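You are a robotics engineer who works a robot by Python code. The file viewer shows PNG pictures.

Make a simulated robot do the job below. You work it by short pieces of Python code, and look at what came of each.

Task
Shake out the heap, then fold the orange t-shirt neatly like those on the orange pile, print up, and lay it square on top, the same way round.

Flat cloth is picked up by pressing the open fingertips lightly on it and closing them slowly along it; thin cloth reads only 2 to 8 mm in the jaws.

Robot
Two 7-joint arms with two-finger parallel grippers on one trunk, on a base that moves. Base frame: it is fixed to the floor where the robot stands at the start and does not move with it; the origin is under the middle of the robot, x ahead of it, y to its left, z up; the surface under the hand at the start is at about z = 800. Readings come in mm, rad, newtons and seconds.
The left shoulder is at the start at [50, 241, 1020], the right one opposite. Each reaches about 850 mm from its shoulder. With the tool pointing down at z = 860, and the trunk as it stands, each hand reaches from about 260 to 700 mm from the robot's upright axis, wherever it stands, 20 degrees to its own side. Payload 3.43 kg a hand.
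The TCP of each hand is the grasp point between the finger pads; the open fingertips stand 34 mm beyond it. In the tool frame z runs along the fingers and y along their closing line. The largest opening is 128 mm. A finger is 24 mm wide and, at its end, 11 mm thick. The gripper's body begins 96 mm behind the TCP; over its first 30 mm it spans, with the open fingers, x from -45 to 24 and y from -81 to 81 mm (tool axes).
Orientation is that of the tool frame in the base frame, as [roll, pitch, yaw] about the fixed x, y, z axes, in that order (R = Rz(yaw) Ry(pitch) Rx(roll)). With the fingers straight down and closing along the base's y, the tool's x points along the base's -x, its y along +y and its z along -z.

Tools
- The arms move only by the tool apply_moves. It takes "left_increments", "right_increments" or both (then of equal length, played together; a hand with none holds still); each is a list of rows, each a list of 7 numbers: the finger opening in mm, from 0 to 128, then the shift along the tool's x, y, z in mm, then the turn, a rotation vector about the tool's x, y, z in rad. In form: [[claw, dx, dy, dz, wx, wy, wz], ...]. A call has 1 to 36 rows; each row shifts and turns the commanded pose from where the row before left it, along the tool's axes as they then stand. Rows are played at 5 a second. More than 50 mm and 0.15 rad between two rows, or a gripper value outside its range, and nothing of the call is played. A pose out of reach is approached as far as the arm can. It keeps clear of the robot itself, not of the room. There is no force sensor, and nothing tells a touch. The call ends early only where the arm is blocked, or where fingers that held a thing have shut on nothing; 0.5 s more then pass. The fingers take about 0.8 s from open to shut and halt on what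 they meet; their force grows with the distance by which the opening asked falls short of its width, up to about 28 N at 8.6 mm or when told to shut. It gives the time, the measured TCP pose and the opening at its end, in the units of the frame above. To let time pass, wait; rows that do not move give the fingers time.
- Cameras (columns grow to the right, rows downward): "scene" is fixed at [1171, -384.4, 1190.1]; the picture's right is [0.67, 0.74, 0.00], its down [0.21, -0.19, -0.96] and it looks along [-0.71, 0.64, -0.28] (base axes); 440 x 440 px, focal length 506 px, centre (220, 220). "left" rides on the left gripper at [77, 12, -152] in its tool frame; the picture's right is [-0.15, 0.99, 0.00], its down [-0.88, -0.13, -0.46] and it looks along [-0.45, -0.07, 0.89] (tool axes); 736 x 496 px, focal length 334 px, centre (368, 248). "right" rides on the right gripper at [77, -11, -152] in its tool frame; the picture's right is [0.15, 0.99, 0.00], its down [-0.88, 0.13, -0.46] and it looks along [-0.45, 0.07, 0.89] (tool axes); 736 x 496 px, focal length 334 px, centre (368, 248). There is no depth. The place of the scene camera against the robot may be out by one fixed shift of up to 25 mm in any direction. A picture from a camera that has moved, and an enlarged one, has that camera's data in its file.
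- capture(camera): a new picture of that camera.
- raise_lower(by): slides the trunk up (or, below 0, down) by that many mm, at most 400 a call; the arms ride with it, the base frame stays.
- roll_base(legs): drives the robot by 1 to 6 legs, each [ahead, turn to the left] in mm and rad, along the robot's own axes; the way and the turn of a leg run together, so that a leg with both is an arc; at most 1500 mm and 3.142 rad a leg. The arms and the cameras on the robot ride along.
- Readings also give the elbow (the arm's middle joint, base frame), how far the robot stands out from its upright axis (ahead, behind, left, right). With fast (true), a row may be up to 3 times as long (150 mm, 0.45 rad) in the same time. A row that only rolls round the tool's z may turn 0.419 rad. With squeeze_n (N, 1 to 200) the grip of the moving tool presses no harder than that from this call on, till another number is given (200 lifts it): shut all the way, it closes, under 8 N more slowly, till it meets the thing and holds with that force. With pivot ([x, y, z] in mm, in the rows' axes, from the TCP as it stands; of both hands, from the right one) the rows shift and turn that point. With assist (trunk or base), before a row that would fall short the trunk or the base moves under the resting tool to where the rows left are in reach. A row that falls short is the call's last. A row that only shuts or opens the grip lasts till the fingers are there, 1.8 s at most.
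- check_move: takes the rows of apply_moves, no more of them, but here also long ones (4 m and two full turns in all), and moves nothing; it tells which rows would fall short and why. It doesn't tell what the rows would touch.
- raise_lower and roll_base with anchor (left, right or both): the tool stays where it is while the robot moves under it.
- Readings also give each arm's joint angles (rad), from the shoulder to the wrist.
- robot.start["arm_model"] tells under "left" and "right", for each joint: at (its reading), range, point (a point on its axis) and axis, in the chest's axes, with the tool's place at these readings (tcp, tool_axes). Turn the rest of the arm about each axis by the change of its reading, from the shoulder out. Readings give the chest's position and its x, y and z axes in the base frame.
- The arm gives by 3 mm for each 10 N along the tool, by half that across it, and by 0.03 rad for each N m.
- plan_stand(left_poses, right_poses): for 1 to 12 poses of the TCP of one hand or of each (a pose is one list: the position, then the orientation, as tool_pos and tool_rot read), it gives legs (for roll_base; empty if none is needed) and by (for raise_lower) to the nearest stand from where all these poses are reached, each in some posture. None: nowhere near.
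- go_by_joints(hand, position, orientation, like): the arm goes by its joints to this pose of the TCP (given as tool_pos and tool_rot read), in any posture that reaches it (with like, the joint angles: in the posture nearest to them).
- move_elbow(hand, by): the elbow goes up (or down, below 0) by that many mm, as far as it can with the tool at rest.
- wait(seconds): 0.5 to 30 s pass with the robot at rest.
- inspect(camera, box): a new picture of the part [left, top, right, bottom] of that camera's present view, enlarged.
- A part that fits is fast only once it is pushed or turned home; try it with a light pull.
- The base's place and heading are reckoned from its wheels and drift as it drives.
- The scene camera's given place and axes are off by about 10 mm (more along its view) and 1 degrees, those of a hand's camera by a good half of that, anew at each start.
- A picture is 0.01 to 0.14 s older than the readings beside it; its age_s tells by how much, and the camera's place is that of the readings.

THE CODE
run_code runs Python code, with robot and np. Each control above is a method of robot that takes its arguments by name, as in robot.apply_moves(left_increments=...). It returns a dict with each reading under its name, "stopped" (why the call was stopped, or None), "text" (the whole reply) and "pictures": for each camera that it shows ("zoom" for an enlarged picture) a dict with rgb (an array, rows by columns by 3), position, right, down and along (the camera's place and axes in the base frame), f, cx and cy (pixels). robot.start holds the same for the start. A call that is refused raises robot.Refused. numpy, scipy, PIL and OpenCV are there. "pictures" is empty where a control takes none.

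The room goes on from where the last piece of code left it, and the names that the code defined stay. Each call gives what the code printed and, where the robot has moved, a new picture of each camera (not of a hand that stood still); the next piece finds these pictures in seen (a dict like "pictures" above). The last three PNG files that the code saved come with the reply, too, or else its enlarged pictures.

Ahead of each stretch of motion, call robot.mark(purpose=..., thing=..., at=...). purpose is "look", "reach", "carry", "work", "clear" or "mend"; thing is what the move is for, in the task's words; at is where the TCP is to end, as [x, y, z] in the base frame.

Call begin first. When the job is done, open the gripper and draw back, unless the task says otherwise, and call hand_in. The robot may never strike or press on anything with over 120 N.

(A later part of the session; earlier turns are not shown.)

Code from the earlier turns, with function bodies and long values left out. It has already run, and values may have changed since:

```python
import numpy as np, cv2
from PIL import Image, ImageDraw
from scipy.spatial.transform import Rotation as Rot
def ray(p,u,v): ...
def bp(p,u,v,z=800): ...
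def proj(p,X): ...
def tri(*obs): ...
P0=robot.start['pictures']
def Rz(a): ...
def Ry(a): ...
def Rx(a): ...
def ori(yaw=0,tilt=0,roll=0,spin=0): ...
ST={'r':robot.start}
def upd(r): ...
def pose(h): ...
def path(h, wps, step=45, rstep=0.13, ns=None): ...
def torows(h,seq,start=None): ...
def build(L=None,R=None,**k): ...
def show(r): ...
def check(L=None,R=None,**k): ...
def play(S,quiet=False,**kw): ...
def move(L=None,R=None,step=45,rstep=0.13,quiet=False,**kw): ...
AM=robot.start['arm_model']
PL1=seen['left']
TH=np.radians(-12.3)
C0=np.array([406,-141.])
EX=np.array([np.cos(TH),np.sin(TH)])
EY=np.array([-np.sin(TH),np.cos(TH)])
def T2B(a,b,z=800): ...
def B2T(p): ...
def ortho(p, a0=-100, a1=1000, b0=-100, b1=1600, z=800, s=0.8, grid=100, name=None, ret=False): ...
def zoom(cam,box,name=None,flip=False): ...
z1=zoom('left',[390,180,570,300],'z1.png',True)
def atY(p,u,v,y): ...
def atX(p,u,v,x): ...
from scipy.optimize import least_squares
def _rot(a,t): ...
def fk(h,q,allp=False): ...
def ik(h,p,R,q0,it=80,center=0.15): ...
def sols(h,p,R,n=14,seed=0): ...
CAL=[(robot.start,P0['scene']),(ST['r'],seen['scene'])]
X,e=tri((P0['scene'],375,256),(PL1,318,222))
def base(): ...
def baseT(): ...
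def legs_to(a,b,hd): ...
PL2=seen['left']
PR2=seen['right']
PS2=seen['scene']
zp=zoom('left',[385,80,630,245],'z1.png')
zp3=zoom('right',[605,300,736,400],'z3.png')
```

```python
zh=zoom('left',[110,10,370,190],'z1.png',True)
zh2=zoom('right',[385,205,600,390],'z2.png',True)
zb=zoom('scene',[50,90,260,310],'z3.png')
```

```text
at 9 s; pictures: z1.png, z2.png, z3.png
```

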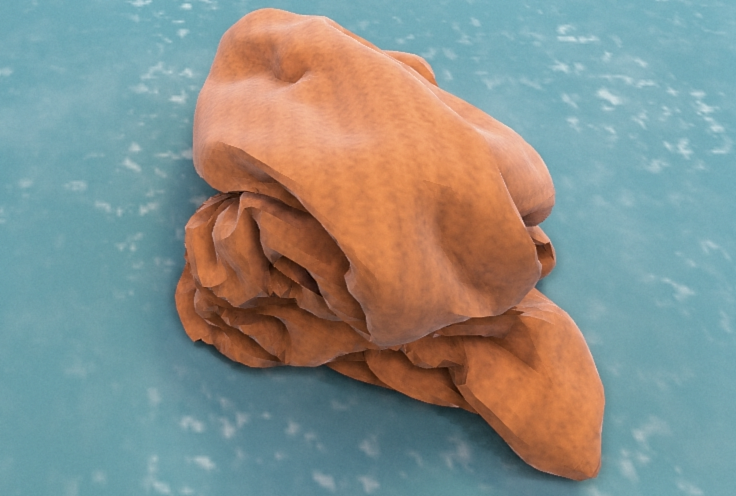

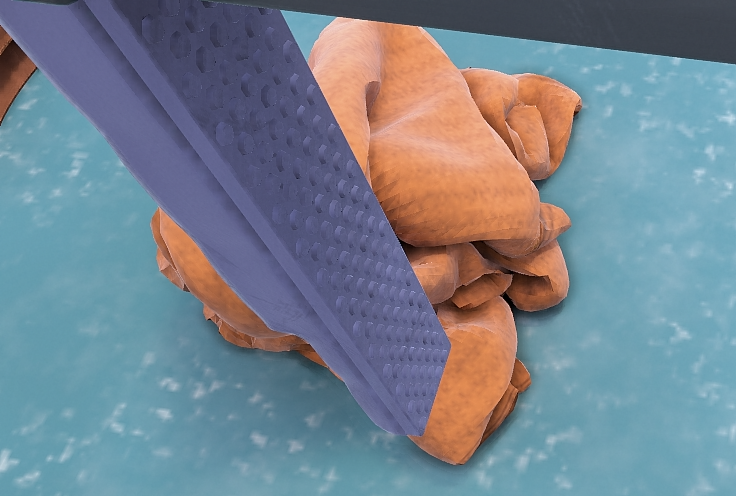

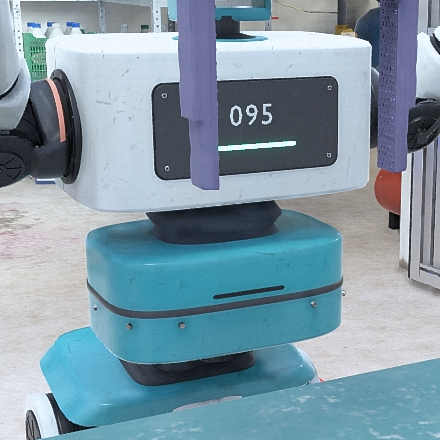

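```python
np.set_printoptions(precision=1,suppress=True)
for nm,l,rr in [('top collar near',(93,180),(308,271)),('top shoulder near',(207,102),(590,175)),('mid collar',(88,153),(266,220)),('bot collar',(80,128),(220,172)),('top hem corner',(228,94),(612,157))]:
    X,e=tri((zp,*l),(zp3,*rr)); print(nm,B2T(X),e)
for nm,l,o in [('top collar near',(93,180),(563,301)),('top collar far',(26,358),(686,168)),('far shoulder',(54,431),(680,99)),('near shoulder',(207,102),(430,338)),('bot collar',(80,128),(575,361))]:
    X,e=tri((zp,*l),(z1,*o)); print(nm,B2T(X),e)
for z in (850,860):
  print(z,[B2T(bp(zp,*uv,z))[:2] for uv in [(93,180),(26,358),(207,102),(54,431),(713,176)]],B2T(bp(z1,325,44,z)))
ortho(PL2,250,850,600,1300,z=852,s=1.4,grid=50,name='o1.png')
# body front: same bolt seen from two stands
def inrobot(p,b):
    c,s=np.cos(b[2]),np.sin(b[2]); M=np.array([[c,s,0],[-s,c,0],[0,0,1]]); q=dict(p)
    q['position']=M@(np.array(p['position'])+np.array([6,-20,0])-np.array([b[0],b[1],0]))
    for k in ('right','down','along'): q[k]=M@np.array(p[k])
    return q
A=inrobot(P0['scene'],robot.start['robot x, y, heading']);B=inrobot(zb,base())
print(tri((A,245/3.385,180+203/3.385),(B,313,305)),tri((A,6/3.385,180+254/3.385),(B,182,326)))
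for u,v in [(313,305),(182,326),(250,293),(245,128),(129,327),(346,293)]: print(u,v,[atX(B,u,v,x) for x in (100,130,160)])
```

```text
top collar near [423.4 679.  848.1] [6.1, 6.1]
top shoulder near [368.2 727.  858.5] [6.5, 6.5]
mid collar [420.4 678.5 829. ] [6.3, 6.3]
bot collar [418.2 676.4 809.7] [6.3, 6.3]
top hem corner [366.7 739.  852.3] [5.4, 5.4]
top collar near [ 158.3  609.2 1118.9] [32.2, 32.2]
top collar far [  76.5  562.6 1189.3] [64.3, 64.3]
far shoulder [  46.2  543.9 1211.2] [73.0, 73.0]
near shoulder [ 217.6  645.2 1061.7] [0.4, 0.4]
bot collar [ 145.7  600.9 1135.9] [23.1, 23.1]
850 [array([414. , 677.5]), array([558.4, 655.4]), array([366.3, 729. ]), array([639.6, 684.6]), array([ 417.8, 1040.4])] [285.2 698.9 850. ]
860 [array([406. , 674.7]), array([547.1, 653.1]), array([359.2, 725. ]), array([626.4, 681.7]), array([ 409.6, 1029.4])] [275.9 691.  860. ]
(array([384.5, -35.1, 907.7]), [0.4, 0.4]) (array([ 427. , -168.5,  925.6]), [0.2, 0.2])
313 305 [array([100. , 110. , 797.5]), array([130. ,  94.7, 809.1]), array([160. ,  79.4, 820.7])]
182 326 [array([100. , -53.9, 800.4]), array([130. , -64.4, 811.9]), array([160. , -74.9, 823.4])]
250 293 [array([100. ,  29.3, 825.6]), array([130. ,  16.3, 836.4]), array([160. ,   3.4, 847.1])]
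245 128 [array([ 100. ,   29.1, 1015.3]), array([ 130. ,   16.2, 1020.5]), array([ 160. ,    3.2, 1025.7])]
129 327 [array([ 100. , -113.9,  810. ]), array([ 130. , -122.6,  821.2]), array([ 160. , -131.3,  832.4])]
346 293 [array([100. , 155. , 805.3]), array([130. , 138.3, 816.6]), array([160. , 121.7, 828. ])]
at 9 s; pictures: o1.png
```

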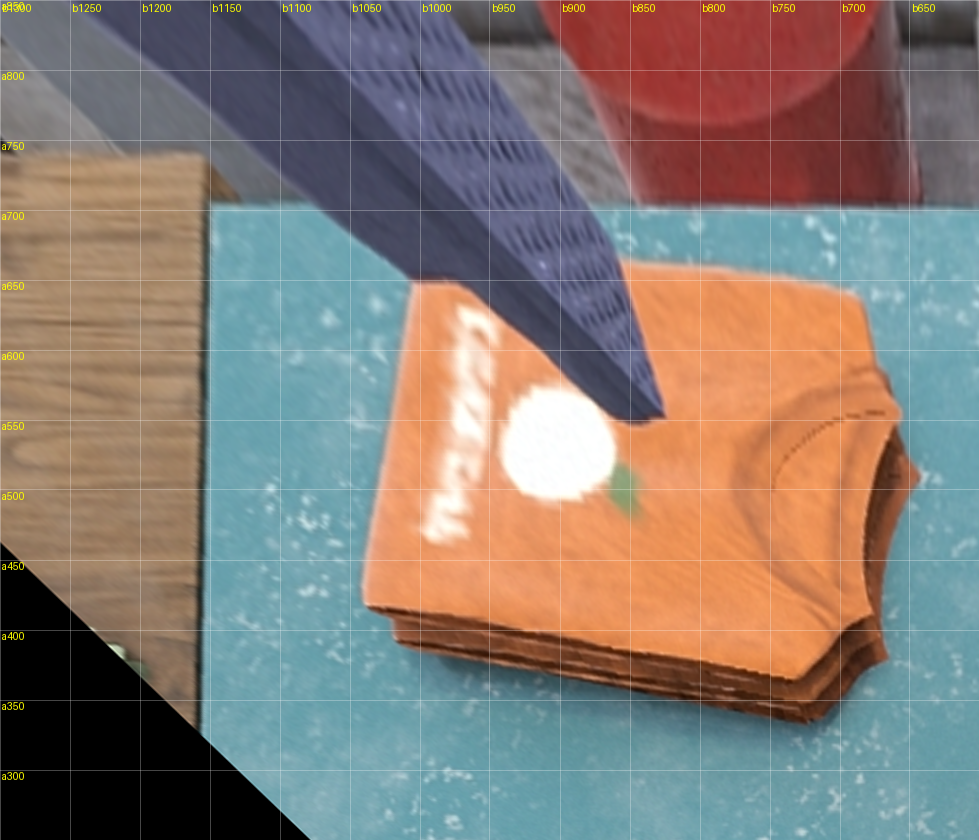

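```python
PILE=dict(ns=(366,729),fs=(640,685),nf=(418,1040),cn=(414,677),cf=(558,655),z=852)
za=zoom('scene',[318,322,392,396]); Image.fromarray(za['rgb']).resize((880,880),Image.LANCZOS).save('z1.png')
zc=zoom('right',[395,262,518,345],'z2.png')
zd=zoom('scene',[366,345,440,419]); Image.fromarray(zd['rgb']).resize((880,880),Image.LANCZOS).save('z3.png')
```

```text
at 9 s; pictures: z1.png, z2.png, z3.png
```

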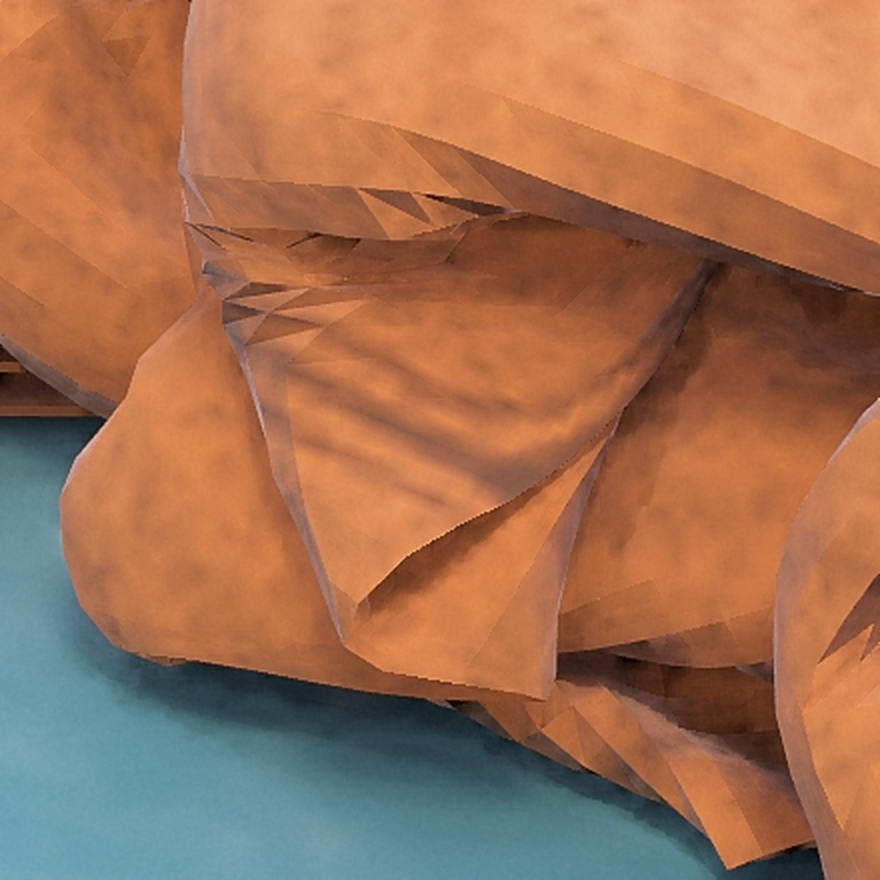

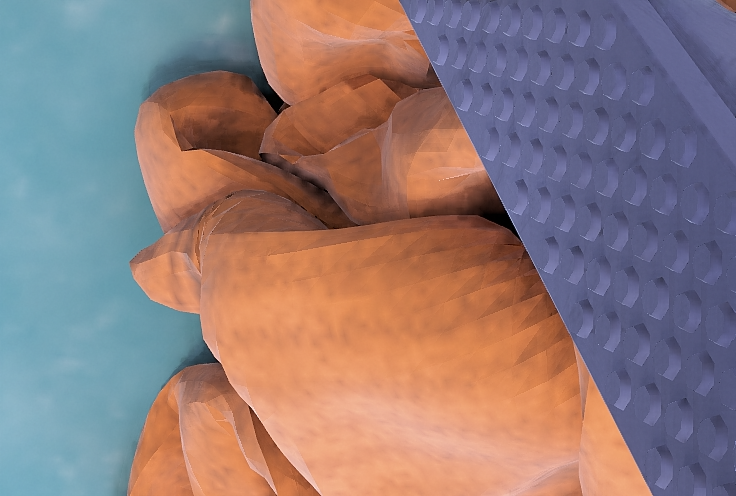

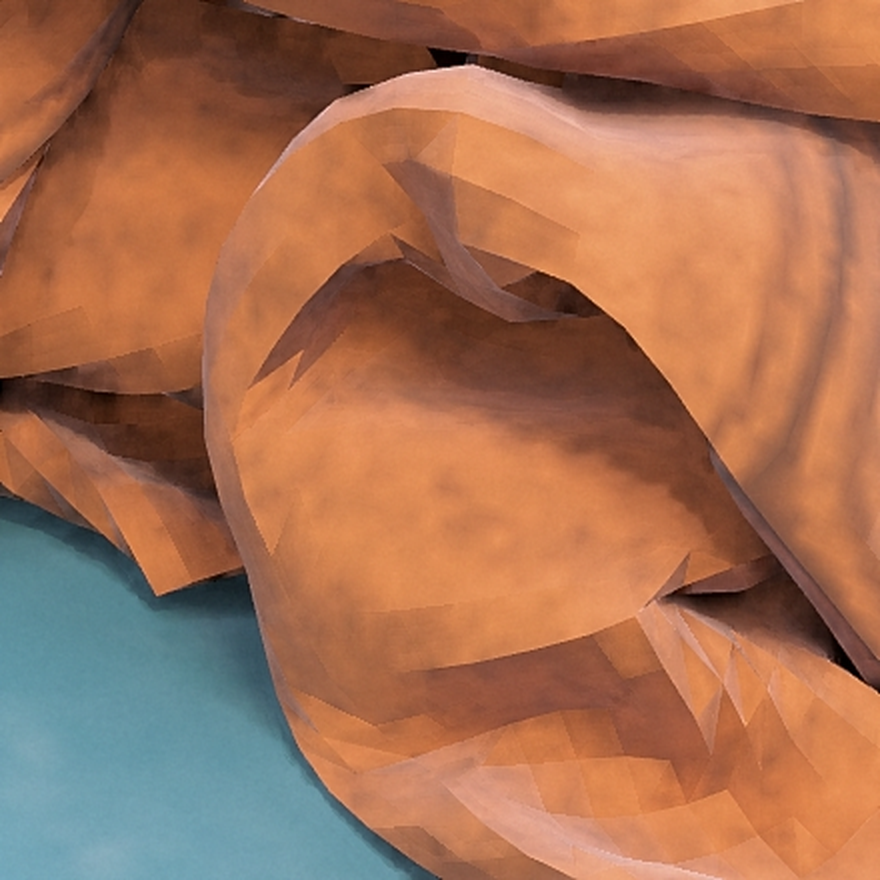

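```python
def tpose(r,h): return np.array(r[h+'_tool_pos'],float),Rot.from_euler('xyz',r[h+'_tool_rot']).as_matrix()
def tips(r,h,g=None):
    p,R=tpose(r,h); g=r[h+'_finger_gap'] if g is None else g
    return np.array([p+R@np.array([x,s*g/2,34]) for s in (-1,1) for x in (12,-12)])
for h in ('left','right'):
    print(h,proj(P0[h],tips(robot.start,h)).round(1).tolist())
for r_,p_ in CAL:
    print([proj(p_,tips(r_,h)).round(1).tolist() for h in ('left','right')])
def tablemask(im):
    f=im.astype(int); m=((f[...,1]-f[...,0]>8)&(f[...,2]-f[...,0]>8)&(np.abs(f[...,2]-f[...,1])<32)&(f[...,1]>90)).astype('u1')
    m=cv2.morphologyEx(m,cv2.MORPH_CLOSE,np.ones((13,13),'u1')); return m
def omatch(p,q,win=36,sr=28):
    box=(0,780,0,1230); ims=[]
    for x in (p,q):
        im=ortho(x,*box,s=1,ret=True); g=im[...,0].astype('f4'); g=cv2.GaussianBlur(g,(0,0),1.6)-cv2.GaussianBlur(g,(0,0),8)
        ims.append((g,tablemask(im)))
    out=[]
    for y in range(win+sr,780-win-sr,45):
        for x in range(win+sr,1230-win-sr,45):
            if ims[0][1][y-win-6:y+win+6,x-win-6:x+win+6].min()==0 or ims[1][1][y-win-12:y+win+12,x-win-12:x+win+12].min()==0: continue
            c=cv2.matchTemplate(ims[1][0][y-win-sr:y+win+sr,x-win-sr:x+win+sr],ims[0][0][y-win:y+win,x-win:x+win],cv2.TM_CCOEFF_NORMED)
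            _,mx,_,(j,i)=cv2.minMaxLoc(c)
            if mx<0.62 or not(0<i<2*sr and 0<j<2*sr): continue
            dj=.5*(c[i,j-1]-c[i,j+1])/(c[i,j-1]-2*c[i,j]+c[i,j+1]); di=.5*(c[i-1,j]-c[i+1,j])/(c[i-1,j]-2*c[i,j]+c[i+1,j])
            out.append((proj(p,T2B(780-y,1230-x)),proj(q,T2B(780-(y+i+di-sr),1230-(x+j+dj-sr)))))
    return np.array(out)
# views: (camera, stand index, picture)
V=[('left',0,P0['left']),('right',0,P0['right']),('scene',-1,P0['scene']),('left',0,PL1),('left',1,PL2),('right',1,PR2)]
MT={}
for i in range(len(V)):
    for j in range(i+1,len(V)):
        m=omatch(V[i][2],V[j][2]); 
        if len(m)>2: MT[i,j]=m
        print(i,j,len(m),end='; ')
zt=zoom('scene',[120,130,270,200],'z1.png'); zt2=zoom('scene',[350,20,440,110],'z2.png'); zt3=zoom('left',[220,170,520,290],'z3.png')
```

```text
left [[260.7, 219.8], [271.7, 254.6], [475.9, 189.7], [475.9, 227.6]]
right [[260.5, 188.4], [260.5, 226.5], [476.4, 218.7], [465.3, 253.6]]
[[[146.1, 130.2], [153.5, 131.3], [198.6, 125.4], [206.3, 126.3]], [[-14.8, 187.7], [-8.4, 190.8], [75.4, 174.6], [83.2, 177.0]]]
[[[206.4, 86.7], [216.3, 79.4], [250.3, 85.1], [260.0, 78.5]], [[-14.8, 187.5], [-8.4, 190.6], [75.3, 174.6], [83.2, 177.0]]]
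[[[358.6, 88.3], [371.1, 80.3], [404.8, 86.7], [417.1, 79.5]], [[132.0, 187.4], [138.6, 191.0], [217.2, 177.6], [225.6, 180.6]]]
0 1 16; 0 2 23; 0 3 30; 0 4 1; 0 5 34; 1 2 29; 1 3 33; 1 4 3; 1 5 33; 2 3 26; 2 4 2; 2 5 36; 3 4 61; 3 5 65; 4 5 18;
at 9 s; pictures: z1.png, z2.png, z3.png
```

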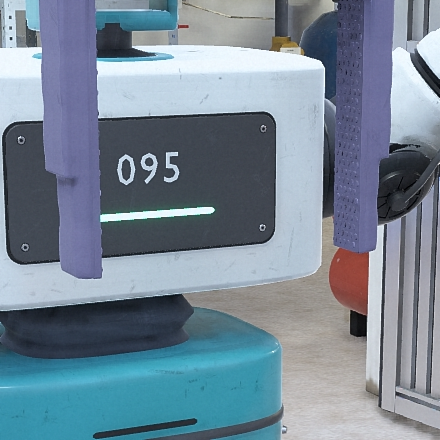

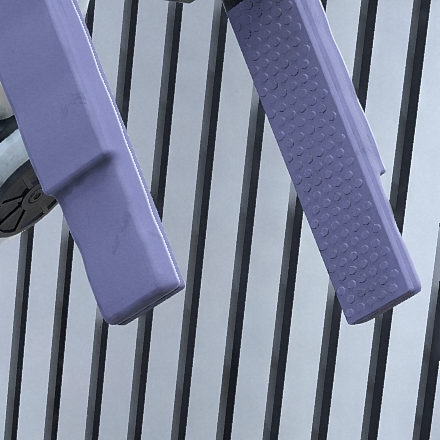

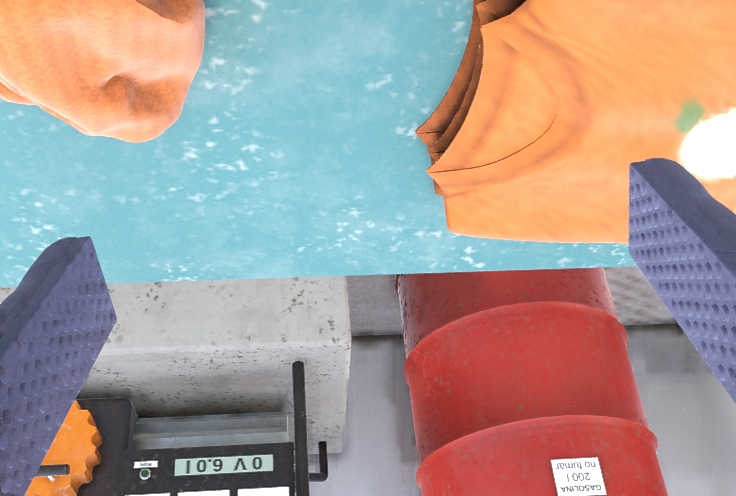

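```python
MOUNT={}
for h in ('left','right'):
    p,R=tpose(robot.start,h); c=P0[h]; Rc=np.array([c['right'],c['down'],c['along']]).T
    MOUNT[h]=(R.T@(c['position']-p),R.T@Rc)
CORR={k:np.zeros(6) for k in ('left','right','scene')}
def fix(p,cam,corr=None,db=None,piv=None):
    c=CORR[cam] if corr is None else corr
    Rc=np.array([p['right'],p['down'],p['along']],float).T
    u,_,vt=np.linalg.svd(Rc);Rc=u@vt
    q=dict(p); pos=np.array(p['position'])+Rc@c[:3]; Rn=Rc@Rot.from_rotvec(c[3:]).as_matrix()
    if db is not None:
        M=Rz(np.degrees(db[2])); pos=M@(pos-piv)+piv+np.array([db[0],db[1],0]); Rn=M@Rn
    q['position']=pos;q['right'],q['down'],q['along']=Rn.T; return q
def bpv(p,uv,z):
    d=np.array(p['along'])+np.outer((uv[:,0]-p['cx'])/p['f'],p['right'])+np.outer((uv[:,1]-p['cy'])/p['f'],p['down'])
    return p['position']+d*((z-p['position'][2])/d[:,2])[:,None]
piv=np.array([180.5,244.9,0])
TIPH={'left':np.array([(257,225.5),(267.5,258.5),(476.5,196),(476.5,231)])+.5,'right':np.array([(252.5,194),(252.5,231),(472,228),(462,262)])+.5}
TIPS=[(0,'left',[(211.5,123.5),(219,124.5)]),(0,'right',[(89.5,168),(97.5,170.5)]),(2,'right',[(233.5,174.2),(241.7,176.3)]),(2,'left',[(421.4,86.3),(434.3,79.3)])]
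def res(x,parts=False):
    C=dict(left=x[0:6],right=x[6:12],scene=x[12:18]); z=x[18]; db=x[19:22]
    Vs=[fix(p,c,C[c],db if s==1 else None,piv) for c,s,p in V]; r=[]
    for (i,j),m in MT.items(): r.append(((bpv(Vs[i],m[:,0],z)-bpv(Vs[j],m[:,1],z))[:,:2]).ravel()/2.0)
    r1=np.concatenate(r); r=[]
    for h in ('left','right'): r.append((proj(fix(P0[h],h,C[h]),tips(robot.start,h)) -TIPH[h]).ravel()/1.5)
    for k,h,uv in TIPS:
        T=tips(CAL[k][0],h)[2:]
        if k==2: T=(T-piv)@Rz(np.degrees(db[2])).T+piv+np.array([db[0],db[1],0])
        r.append((proj(Vs[2],T)-np.array(uv)).ravel()/0.8)
    r2=np.concatenate(r)
    pr=np.r_[x[0:3]/4,x[3:6]/.008,x[6:9]/4,x[9:12]/.008,x[12:15]/18,x[15:18]/.015,(z-800)/10,db[:2]/8,db[2]/.015]
    return (r1,r2,pr) if parts else np.r_[r1,r2,pr]
x0=np.zeros(22);x0[18]=800
sol=least_squares(res,x0,loss='soft_l1',x_scale=np.r_[[1,1,1,.003,.003,.003]*3,1,1,1,.003]); x=sol.x
np.set_printoptions(precision=3,suppress=True); print(x); r1,r2,pr=res(x,True); print(np.median(np.abs(r1))*2,np.percentile(np.abs(r1),90)*2,r2.round(1))
np.set_printoptions(precision=1,suppress=True)
CORR.update(left=x[0:6],right=x[6:12],scene=x[12:18]); ZT=x[18]; DB=x[19:22]
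```

```text
[ -1.204  -3.897   0.619  -0.002   0.011  -0.002   3.094  -1.195   1.085
   0.018  -0.     -0.009 -13.994  12.122   3.777   0.009  -0.008  -0.017
 799.35    0.387   1.377   0.003]
0.16417561191686048 0.4347836993000557 [ 0.5 -0.5  0.8  0.7 -1.8 -0.3 -1.9  1.4  1.6  0.5  1.4  1.2 -0.4 -0.8
 -1.  -0.1 -0.5  0.2 -0.1  0.  -0.1  0.8 -0.1  0.5  0.2 -1.   0.8 -0.
 -0.2  0.3 -0.4  0. ]
at 9 s; pictures: none, as the robot has not moved
```

```python
Vw=[fix(p,c,None,DB if s==1 else None,piv) for c,s,p in V]
c1=bp(Vw[1],356,67,ZT); c2=bp(Vw[1],736,232,ZT); c3=bp(Vw[1],262.5,354.5,ZT); c4=bp(Vw[0],736,235,ZT)
print(c1,c2,c3,c4,[np.degrees(a) for a in (np.arctan2(*(c2-c1)[[1,0]])-np.pi/2,np.arctan2(*(c3-c1)[[1,0]]),np.arctan2(*(c4-c1)[[1,0]])-np.pi/2)])
def setframe(c,th):
    global C0,TH,EX,EY
    C0=np.array(c[:2],float);TH=th;EX=np.array([np.cos(TH),np.sin(TH)]); EY=np.array([-np.sin(TH),np.cos(TH)])
setframe(c1,np.arctan2(*(c2-c1)[[1,0]])-np.pi/2)
CW,THW=C0.copy(),TH
# reference speckle map in the table frame
def speck(p):
    im=ortho(p,0,780,0,1230,z=ZT,s=1,ret=True); g=im[...,0].astype('f4'); g=cv2.GaussianBlur(g,(0,0),1.6)-cv2.GaussianBlur(g,(0,0),8)
    return g,cv2.erode(tablemask(im),np.ones((15,15),'u1'))
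REF=np.zeros((780,1230),'f4');REFM=np.zeros((780,1230),'u1')
for k in (0,1,3,4,5):
    g,m=speck(Vw[k]); REF[m>0]=g[m>0]; REFM|=m
def cam(p,name):
    q=fix(p,name)
    if name=='scene':
        M=Rz(np.degrees(TH-THW)); q['position']=M@(q['position']-np.r_[CW,0])+np.r_[C0,0]
        for k in ('right','down','along'): q[k]=M@q[k]
    return q
def reloc(ps,win=30,sr=24,apply=True):
    A=[];B=[]
    for p in ps:
        g,m=speck(p)
        for y in range(win+sr,780-win-sr,35):
            for x in range(win+sr,1230-win-sr,35):
                if m[y-win:y+win,x-win:x+win].min()==0 or REFM[y-win:y+win,x-win:x+win].min()==0: continue
                c=cv2.matchTemplate(REF[y-win-sr:y+win+sr,x-win-sr:x+win+sr],g[y-win:y+win,x-win:x+win],cv2.TM_CCOEFF_NORMED)
                _,mx,_,(j,i)=cv2.minMaxLoc(c)
                if mx>0.65: A.append((780-(y+i-sr),1230-(x+j-sr))); B.append(T2B(780-y,1230-x)[:2])
    if len(A)<5: print('reloc: few',len(A)); return
    A=np.array(A,float);B=np.array(B)
    f=lambda x:(A@np.array([[np.cos(x[2]),np.sin(x[2])],[-np.sin(x[2]),np.cos(x[2])]])+x[:2]-B).ravel()
    s=least_squares(f,np.r_[C0,TH],loss='soft_l1',x_scale=[1,1,.002]); d=np.median(np.abs(f(np.r_[C0,TH])))
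    print('reloc n',len(A),'shift',s.x[:2]-C0,'deg %.2f'%np.degrees(s.x[2]-TH),'res %.1f -> %.1f'%(d,np.median(np.abs(s.fun))))
    if apply: setframe(s.x[:2],s.x[2])
reloc([cam(PL2,'left'),cam(PR2,'right')]); print(baseT())
Zs=cam(za,'scene');Zr=cam(zc,'right')
for nm,s_,r_ in [('tip',(275,348),(130,264)),('seam corner',(172,320),(130,264)),('tip b',(275,348),(150,298)),('seam top',(95,100),(200,215))]:
    X,e=tri((Zs,*s_),(Zr,*r_)); print(nm,B2T(X),e)
for nm,l,rr in [('cn',(93,180),(308,271)),('ns',(207,102),(590,175)),('bot collar',(80,128),(220,172))]:
    X,e=tri((cam(zp,'left'),*l),(cam(zp3,'right'),*rr)); print(nm,B2T(X),e)
for nm,l,o in [('cn',(93,180),(563,301)),('cf',(26,358),(686,168)),('fs',(54,431),(680,99))]:
    X,e=tri((cam(zp,'left'),*l),(cam(z1,'left'),736-o[0],496-o[1])); print(nm,B2T(X),e)
```

```text
[ 402.4 -138.2  799.3] [521.2 410.8 799.3] [ 851.8 -235.9  799.3] [599.6 772.  799.3] [np.float64(-12.211274368833969), np.float64(-12.257737523120303), np.float64(-12.22627446281918)]
reloc n 325 shift [-1.5 -2.2] deg -0.16 res 2.0 -> 0.3
[-297.8  329.1   -0.6]
tip [409.1 327.8 816.6] [7.8, 7.8]
seam corner [398.2 318.5 823.8] [0.1, 0.1]
tip b [412.6 329.7 820.3] [3.2, 3.2]
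seam top [362.5 324.3 854.6] [1.6, 1.6]
cn [423.1 685.7 839.6] [0.0, 0.0]
ns [367.1 733.3 850.5] [0.8, 0.8]
bot collar [417.9 683.3 800.7] [0.0, 0.0]
cn [417.1 684.7 845.1] [1.4, 1.4]
cf [557.5 663.3 849.1] [1.7, 1.7]
fs [619.5 688.8 863.3] [1.8, 1.8]
at 9 s; pictures: none, as the robot has not moved
```

```python
PILE=dict(ns=(367,733),cn=(420,685),cf=(557,663),z=850)
def oT(yaw=0,tilt=0,roll=0,spin=0): return ori(yaw+np.degrees(TH),tilt,roll,spin)
def chest(p,R,stand,tz):
    # base-frame pose -> chest frame, for a stand (a,b,heading) and trunk offset
    o=T2B(stand[0],stand[1],1020+tz); M=Rz(-(np.degrees(TH)+stand[2])); return M@(np.array(p)-o),M@R
def simpath(h,poses,q,stand,tz,verbose=True):
    out=[]
    for p,R in poses:
        pc,Rc=chest(p,R,stand,tz); p0,R0=fk(h,q); rv=Rot.from_matrix(R0.T@Rc).as_rotvec(); n=int(max(2,np.linalg.norm(pc-p0)/60,np.linalg.norm(rv)/.2)); w=0
        for k in range(1,n+1):
            q,ep,er=ik(h,p0+(pc-p0)*k/n,R0@Rot.from_rotvec(rv*k/n).as_matrix(),q,it=25,center=.1); w=max(w,ep+er*200)
        lim=AM[h]['lim']; mg=np.minimum(q-lim[:,0],lim[:,1]-q)
        if verbose: print('  ',B2T(p).round(),np.round(q,2).tolist(),'worst %.0f end %.0f minmargin %.2f(j%d)'%(w,ep+er*200,mg.min(),mg.argmin()+1))
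    return q
st=(-225,329,0)
G=T2B(400,326,832)
for yaw,tilt,roll in [(90,30,-15),(80,30,0),(100,25,-20)]:
    Rg=oT(yaw,tilt,roll); print(yaw,tilt,roll,'z_tool',(Rz(-np.degrees(TH))@Rg)[:,2].round(2).tolist(),'y_tool',(Rz(-np.degrees(TH))@Rg)[:,1].round(2).tolist())
    seq=[(G-Rg[:,2]*150,Rg),(G-Rg[:,2]*20,Rg),(T2B(330,330,1100),oT(45,45)),(T2B(230,330,1500),oT(20,90))]
    for q0 in ([1.78,1,-1.69,2.0,-1.59,1.49,-2.14],[1.7,1,-1.58,2,1.53,-1.54,1]):
        print(' branch',q0[-1]); simpath('right',seq,np.array(q0),st,0)
```

```text
90 30 -15 z_tool [0.26, 0.48, -0.84] y_tool [-0.97, 0.13, -0.22]
 branch -2.14
   [361. 254. 957.] [1.56, 0.51, -1.11, 1.38, -1.54, 1.45, -3.0] worst 156 end 156 minmargin 0.00(j7)
   [395. 316. 849.] [1.48, 0.37, -1.33, 1.23, -1.58, 1.17, -3.0] worst 164 end 164 minmargin 0.00(j7)
   [ 330.  330. 1100.] [1.94, 0.44, -1.28, 1.49, -1.53, 1.29, -2.78] worst 0 end 0 minmargin 0.23(j7)
   [ 230.  330. 1500.] [2.6, 0.21, -1.24, 1.12, -1.89, 1.25, -2.36] worst 0 end 0 minmargin 0.37(j1)
 branch 1
   [361. 254. 957.] [1.69, 0.55, -1.31, 1.38, 1.74, -1.34, -0.65] worst 0 end 0 minmargin 0.67(j6)
   [395. 316. 849.] [1.5, 0.37, -1.37, 1.23, 1.59, -1.16, -0.68] worst 0 end 0 minmargin 0.77(j2)
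   [ 330.  330. 1100.] [1.89, 0.43, -1.21, 1.49, 1.57, -1.33, 0.37] worst 0 end 0 minmargin 0.67(j6)
   [ 230.  330. 1500.] [2.51, 0.18, -1.07, 1.12, 1.11, -1.34, 0.74] worst 0 end 0 minmargin 0.46(j1)
80 30 0 z_tool [0.09, 0.49, -0.87] y_tool [-0.98, 0.17, 0.0]
 branch -2.14
   [387. 252. 962.] [1.59, 0.3, -0.99, 0.94, -1.54, 1.67, -3.0] worst 175 end 175 minmargin 0.00(j7)
   [398. 316. 849.] [1.44, 0.21, -1.14, 0.92, -1.57, 1.42, -3.0] worst 177 end 177 minmargin 0.00(j7)
   [ 330.  330. 1100.] [1.9, 0.43, -1.22, 1.49, -1.57, 1.33, -2.78] worst 0 end 0 minmargin 0.23(j7)
   [ 230.  330. 1500.] [2.59, 0.21, -1.23, 1.12, -1.89, 1.26, -2.36] worst 0 end 0 minmargin 0.37(j1)
 branch 1
   [387. 252. 962.] [1.71, 0.36, -1.3, 0.93, 1.86, -1.54, -0.76] worst 0 end 0 minmargin 0.47(j6)
   [398. 316. 849.] [1.52, 0.24, -1.32, 0.91, 1.74, -1.34, -0.75] worst 0 end 0 minmargin 0.64(j2)
   [ 330.  330. 1100.] [1.9, 0.43, -1.23, 1.49, 1.58, -1.33, 0.37] worst 0 end 0 minmargin 0.68(j6)
   [ 230.  330. 1500.] [2.51, 0.18, -1.07, 1.12, 1.12, -1.34, 0.75] worst 0 end 0 minmargin 0.46(j1)
100 25 -20 z_tool [0.27, 0.45, -0.85] y_tool [-0.95, -0.02, -0.31]
 branch -2.14
   [360. 258. 960.] [1.6, 0.5, -1.15, 1.38, -1.55, 1.46, -3.0] worst 184 end 184 minmargin 0.00(j7)
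   [395. 317. 849.] [1.52, 0.36, -1.38, 1.23, -1.58, 1.17, -3.0] worst 192 end 192 minmargin 0.00(j7)
   [ 330.  330. 1100.] [1.94, 0.44, -1.29, 1.49, -1.52, 1.28, -2.78] worst 0 end 0 minmargin 0.22(j7)
   [ 230.  330. 1500.] [2.6, 0.21, -1.24, 1.12, -1.89, 1.25, -2.36] worst 0 end 0 minmargin 0.37(j1)
 branch 1
   [360. 258. 960.] [1.71, 0.53, -1.33, 1.38, 1.72, -1.35, -0.79] worst 0 end 0 minmargin 0.66(j6)
   [395. 317. 849.] [1.52, 0.36, -1.39, 1.23, 1.57, -1.17, -0.82] worst 0 end 0 minmargin 0.76(j2)
   [ 330.  330. 1100.] [1.9, 0.43, -1.22, 1.49, 1.57, -1.33, 0.37] worst 0 end 0 minmargin 0.67(j6)
   [ 230.  330. 1500.] [2.51, 0.18, -1.07, 1.12, 1.11, -1.34, 0.75] worst 0 end 0 minmargin 0.46(j1)
at 9 s; pictures: none, as the robot has not moved
```

```python
def rpy(R): return [float(x) for x in Rot.from_matrix(R).as_euler('xyz')]
def fl(p): return [float(x) for x in p]
def tochest(p,R):
    r=ST['r']; M=np.array(r['chest axes']); return M@(np.array(p)-np.array(r['chest position'])),M@R
def fromchest(p):
    r=ST['r']; return np.array(p)@np.array(r['chest axes'])+np.array(r['chest position'])
def jplan(h,p,R,like):
    q,ep,er=ik(h,*tochest(p,R),like); q0=np.array(ST['r'][h+'_joint angles'])
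    print('q',np.round(q,2).tolist(),round(ep,1),round(er,3))
    for t in np.linspace(0,1,7):
        pp,RR,pts,_=fk(h,q0+(q-q0)*t,True); print('   tcp',B2T(fromchest(pp)).round(),'elbow',B2T(fromchest(pts[3])).round())
    return q
robot.mark(purpose='reach',thing='a corner of the orange t-shirt in the heap',at=fl(G))
r=upd(robot.roll_base(legs=[[70.,0.010]])); print(baseT(),r['stopped'])
Rg=oT(90,30,-12); Pp=G-Rg[:,2]*210
q=jplan('right',Pp,Rg,[1.7,.55,-1.3,1.4,1.7,-1.35,-.65])
```

```text
[-227.2  325.8    0.5] None
q [1.77, 0.55, -1.27, 1.23, 1.84, -1.5, -0.75] 0.0 0.0
   tcp [ 267.  218. 1077.] elbow [  28.   46. 1248.]
   tcp [ 285.  381. 1124.] elbow [  49.   30. 1223.]
   tcp [ 335.  434. 1251.] elbow [  65.   13. 1197.]
   tcp [ 433.  368. 1316.] elbow [  78.   -4. 1169.]
   tcp [ 510.  274. 1245.] elbow [  86.  -21. 1140.]
   tcp [ 485.  231. 1102.] elbow [  90.  -38. 1110.]
   tcp [ 356.  223. 1010.] elbow [  90.  -55. 1081.]
at 10 s; pictures: scene, right, left
```

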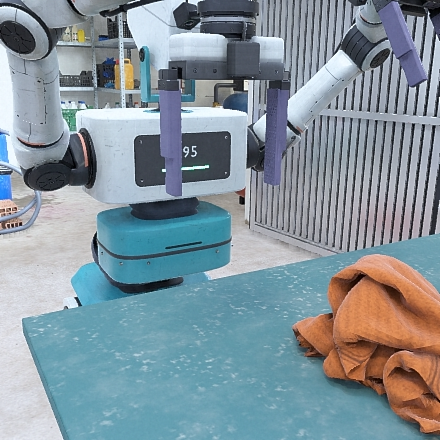

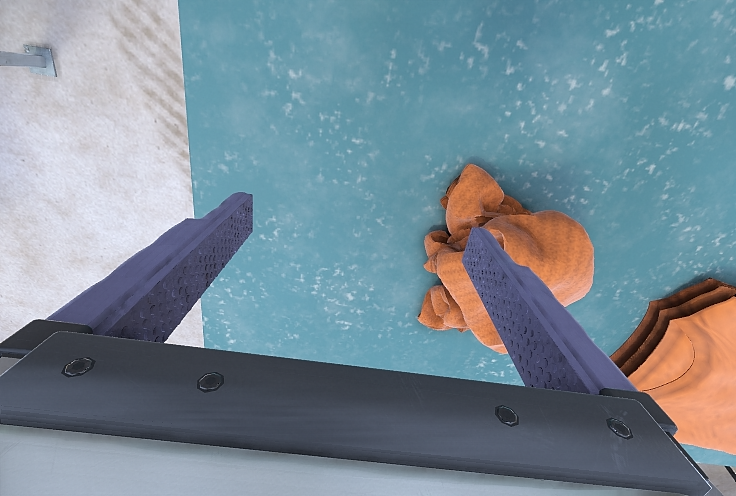

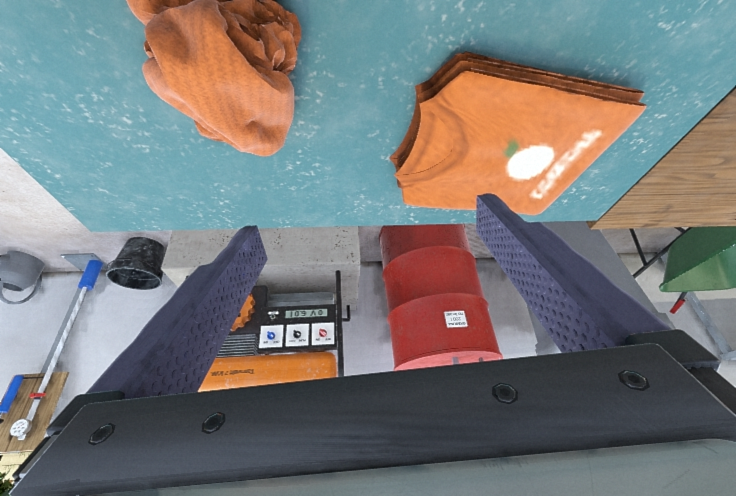

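```python
PL3=cam(seen['left'],'left');reloc([PL3,cam(seen['right'],'right')])
zp4=cam(zoom('left',[385,42,655,224],'z1.png'),'left')
ortho(zp4,300,750,620,1120,z=850,s=2,grid=50,name='o1.png')
Lw=T2B(120,700,1200);RLw=oT(-45,60)
q=jplan('left',Lw,RLw,[1.0,.9,-1,2,1,-1.3,1])
```

```text
reloc n 271 shift [0.1 0. ] deg 0.01 res 0.0 -> 0.1
q [1.66, 1.46, -0.48, 1.7, 2.18, -1.7, -0.13] 0.0 0.0
   tcp [ 271.  571. 1200.] elbow [ -29.  726. 1243.]
   tcp [ 208.  687. 1256.] elbow [-122.  774. 1248.]
   tcp [ 140.  777. 1263.] elbow [-197.  816. 1211.]
   tcp [  98.  826. 1233.] elbow [-236.  848. 1148.]
   tcp [  93.  825. 1198.] elbow [-231.  871. 1084.]
   tcp [ 110.  779. 1186.] elbow [-192.  881. 1043.]
   tcp [ 120.  700. 1200.] elbow [-137.  878. 1041.]
at 10 s; pictures: z1.png, o1.png
```

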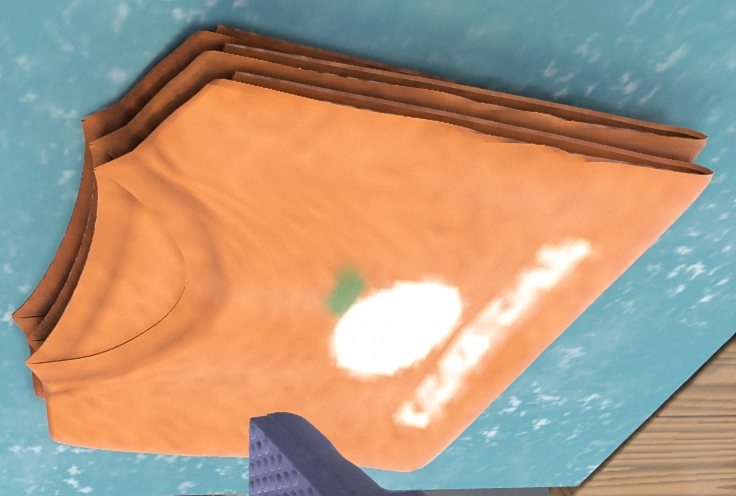

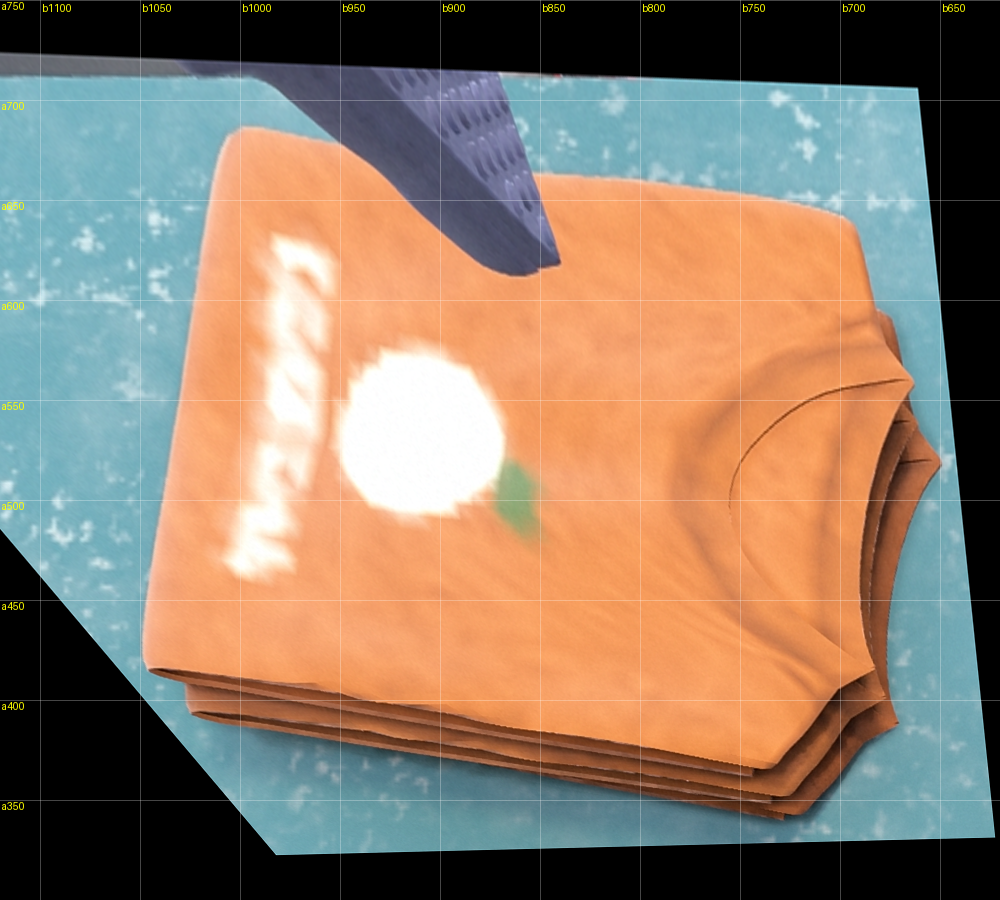

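```python
PILE=dict(ns=(367,735),fs=(640,695),nf=(416,1047),ff=(686,1005),cn=(415,683),cf=(559,663),z=850)
def goj(h,p,R,like):
    q,ep,er=ik(h,*tochest(p,R),like)
    r=upd(robot.go_by_joints(hand=h,position=fl(p),orientation=rpy(R),like=fl(q))); show(r); return r
Lw=T2B(170,700,1200);RLw=oT(-35,60)
robot.mark(purpose='reach',thing='the orange t-shirt, where it will hang',at=fl(Lw))
goj('left',Lw,RLw,[1.3,1.1,-.8,1.8,1.6,-1.5,.3])
G=T2B(400,326,832);Rg=oT(90,30,-12); Pp=G-Rg[:,2]*180
robot.mark(purpose='reach',thing='a corner of the orange t-shirt in the heap',at=fl(G))
goj('right',Pp,Rg,[1.7,.55,-1.3,1.4,1.7,-1.35,-.65])
```

```text
t 13.2 stopped None
  left [717.4, 507.3, 1200.1] [3.136, 1.047, 2.313] gap 128.0 q [0.592, 2.218, -0.101, 1.726, 2.777, -1.075, -0.567] elb [316.0, 717.0, 1185.0]
  right [708.4, 15.9, 1077.0] [3.14, 0.002, 2.929] gap 128.0 q [2.442, 0.192, -2.166, 1.049, -0.674, 1.735, -2.477] elb [439.0, -101.0, 1248.0]
  base [249.3, 226.4, -0.208] trunk [-191.0, 210.0]
t 19.6 stopped None
  left [717.5, 506.7, 1200.2] [3.136, 1.046, 2.313] gap 128.0 q [0.588, 2.222, -0.098, 1.724, 2.777, -1.077, -0.565] elb [316.0, 717.0, 1185.0]
  right [806.5, 14.3, 984.2] [-2.934, 0.525, -1.791] gap 128.0 q [1.677, 0.51, -1.187, 1.239, 1.74, -1.496, -0.73] elb [488.0, -206.0, 1057.0]
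  base [249.2, 226.4, -0.208] trunk [-191.0, 210.0]
at 20 s; pictures: scene, right, left
```

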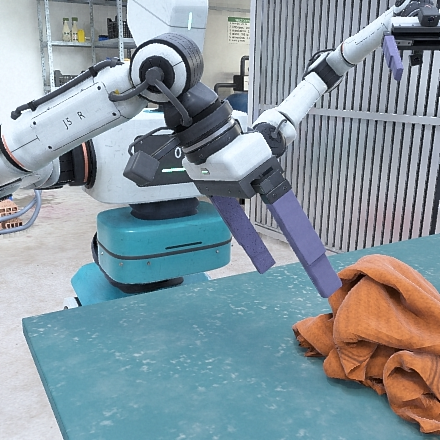

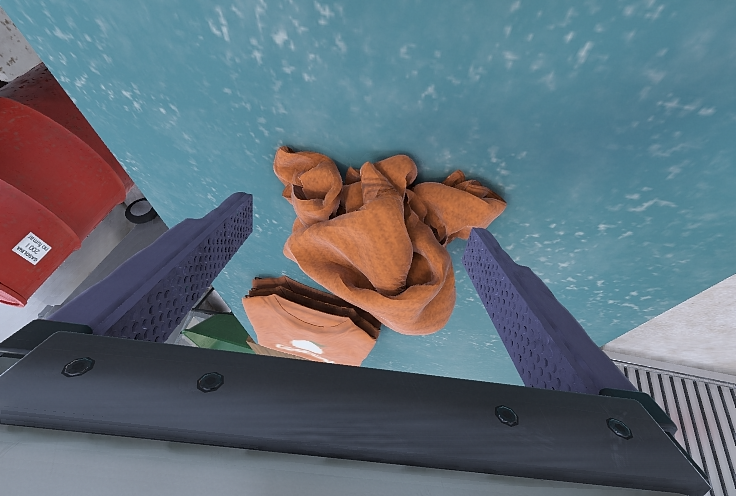

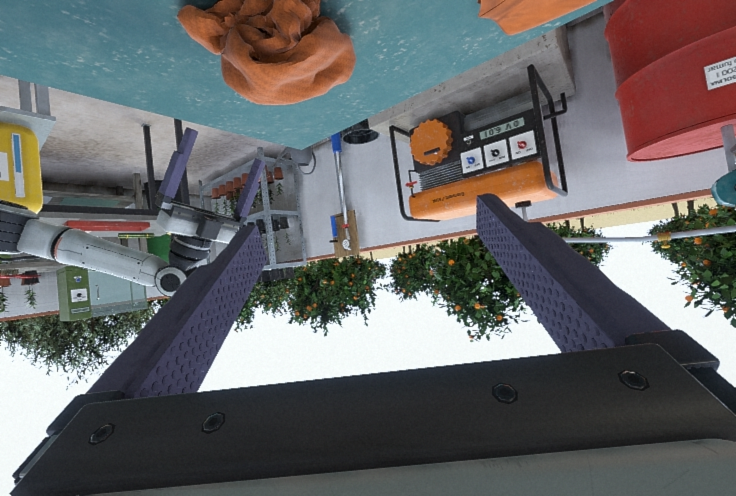

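```python
zr=cam(zoom('right',[265,125,485,273],'z1.png',True),'right')
zr2=cam(zoom('right',[315,135,438,218]),'right')
def mark_pts(p,pts,name,flip=False,scale=1):
    I=Image.fromarray(p['rgb']); 
    if flip: I=I.rotate(180)
    I=I.resize((int(I.width*scale),int(I.height*scale)),Image.LANCZOS); d=ImageDraw.Draw(I)
    for k,X in pts.items():
        u,v=proj(p,X)
        if flip: u,v=p['rgb'].shape[1]-u,p['rgb'].shape[0]-v
        u*=scale;v*=scale
        d.ellipse([u-3,v-3,u+3,v+3],outline=(0,0,255)); d.text((u+5,v-5),str(k),fill=(0,0,255))
    I.save(name)
mark_pts(zr2,{'seam':T2B(398,318.5,824),'tip':T2B(412,329,820),'top':T2B(362,324,855)},'z2.png')
```

```text
at 20 s; pictures: z1.png, z2.png
```

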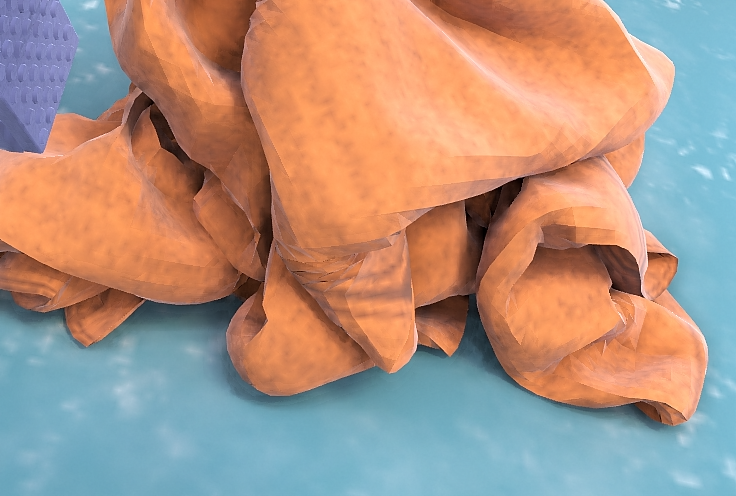

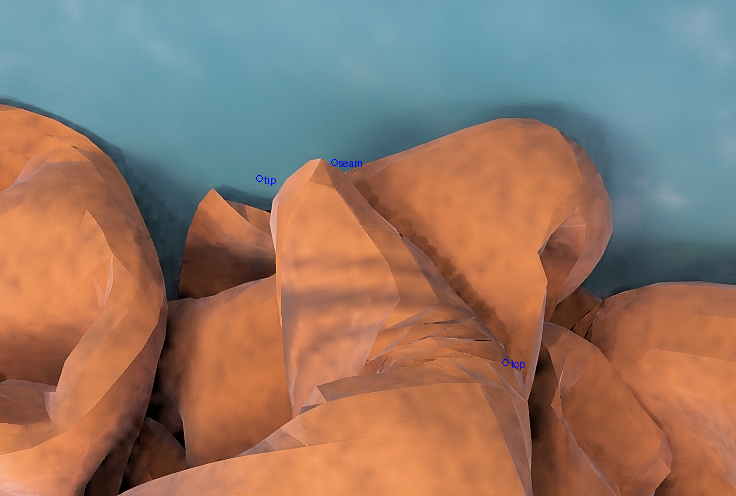

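```python
X,e=tri((zr2,320,159),(Zs,172,320),(Zr,130,264)); print(B2T(X),e)
F=T2B(395,332,834);Rg=oT(90,40,0); Gp=F-Rg[:,2]*34
robot.mark(purpose='reach',thing='a corner of the orange t-shirt in the heap',at=fl(Gp))
r=move(R=[(Gp-Rg[:,2]*60,Rg,56,4),(Gp,Rg,56,3)])
zoom('right',[270,130,470,300],'z1.png',True); zoom('scene',[290,290,410,410],'z2.png')
```

```text
[399.1 318.2 824.1] [1.2, 0.6, 0.9]
t 21.3 stopped None
  left [717.5, 506.8, 1200.2] [3.136, 1.046, 2.313] gap 128.0 q [0.586, 2.222, -0.094, 1.721, 2.777, -1.079, -0.565] elb [316.0, 716.0, 1185.1]
  right [853.1, 78.3, 860.1] [-3.14, 0.695, -1.78] gap 55.6 q [1.466, 0.243, -1.185, 0.792, 1.847, -1.405, -1.068] elb [532.0, -135.0, 994.0]
  base [249.3, 226.4, -0.208] trunk [-191.0, 210.0]
at 21 s; pictures: scene, right, z1.png, z2.png
```

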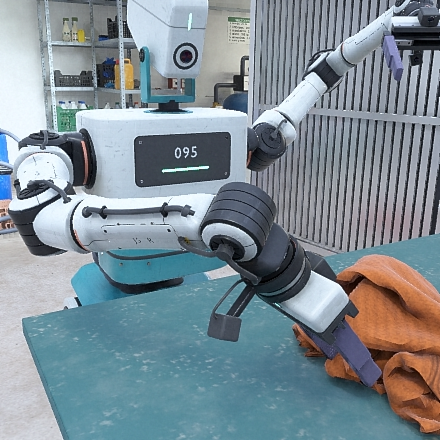

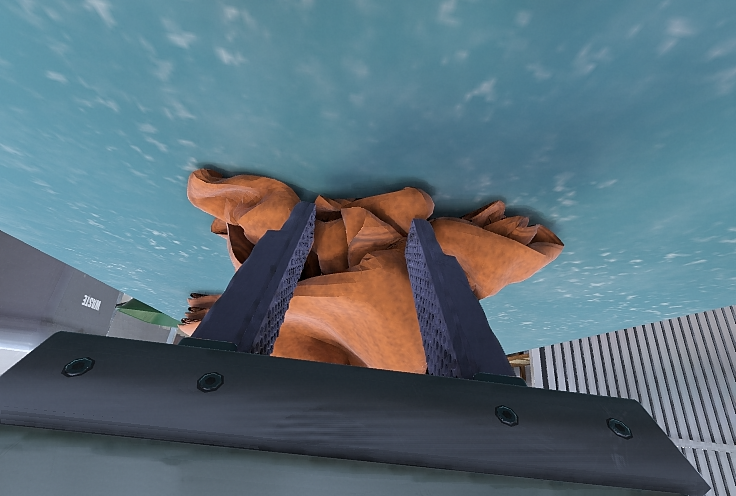

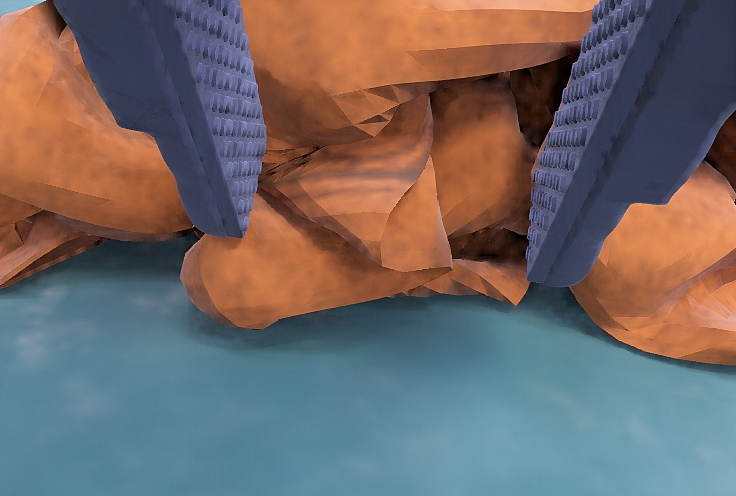

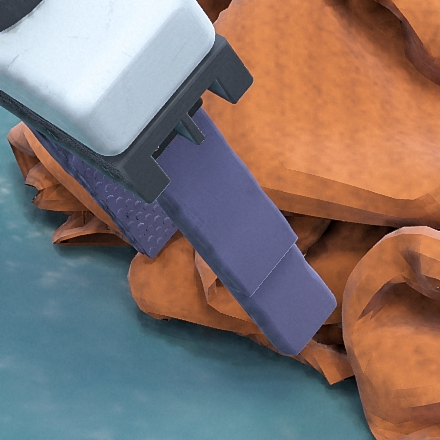

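```python
r=move(R=[(None,None,0,5),(None,None,0,1)])
robot.mark(purpose='work',thing='the orange t-shirt: lift it out of the heap',at=fl(T2B(340,320,1080)))
r=move(R=[(T2B(385,300,930),oT(85,42),0,3),(T2B(340,320,1080),oT(60,50),0,5)])
```

```text
t 27.9 stopped None
  left [717.5, 506.9, 1200.2] [3.136, 1.046, 2.313] gap 128.0 q [0.586, 2.222, -0.094, 1.721, 2.777, -1.079, -0.565] elb [316.0, 716.0, 1185.1]
  right [852.8, 78.4, 860.3] [-3.14, 0.695, -1.78] gap 0.0 q [1.466, 0.243, -1.183, 0.794, 1.847, -1.407, -1.068] elb [532.0, -135.0, 994.0]
  base [249.2, 226.4, -0.208] trunk [-191.0, 210.0]
t 30.0 stopped None
  left [717.6, 506.9, 1200.1] [3.136, 1.045, 2.314] gap 128.0 q [0.592, 2.22, -0.101, 1.728, 2.775, -1.075, -0.565] elb [316.0, 717.0, 1186.0]
  right [802.4, 98.7, 1080.1] [3.14, 0.869, -2.316] gap 0.0 q [1.752, 0.504, -1.141, 1.447, 1.71, -1.23, -0.03] elb [485.0, -204.0, 1079.0]
  base [249.2, 226.4, -0.208] trunk [-191.0, 210.0]
at 30 s; pictures: scene, right
```

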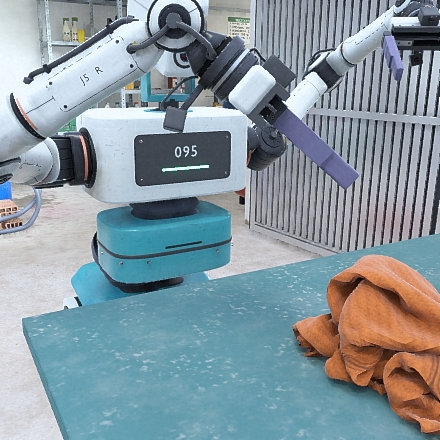

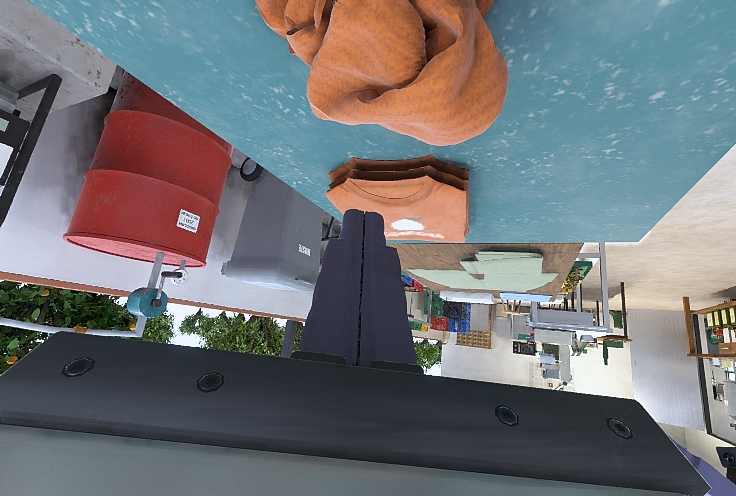

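```python
za2=cam(zoom('scene',[318,322,392,396]),'scene'); Image.fromarray(za2['rgb']).resize((880,880),Image.LANCZOS).save('z1.png')
Fm=T2B(395,332,834)
pts={f'{i}':Gp+Rg@np.array([x,0,z]) for i,(x,z) in enumerate([(12,34),(-12,34),(12,10),(-12,10)])}
mark_pts(za2,pts,'z1.png',scale=2)
for k,v in pts.items(): print(k,B2T(v))
```

```text
0 [395.  322.8 826.3]
1 [395.  341.2 841.7]
2 [395.  307.4 844.7]
3 [395.  325.8 860.1]
at 30 s; pictures: z1.png
```

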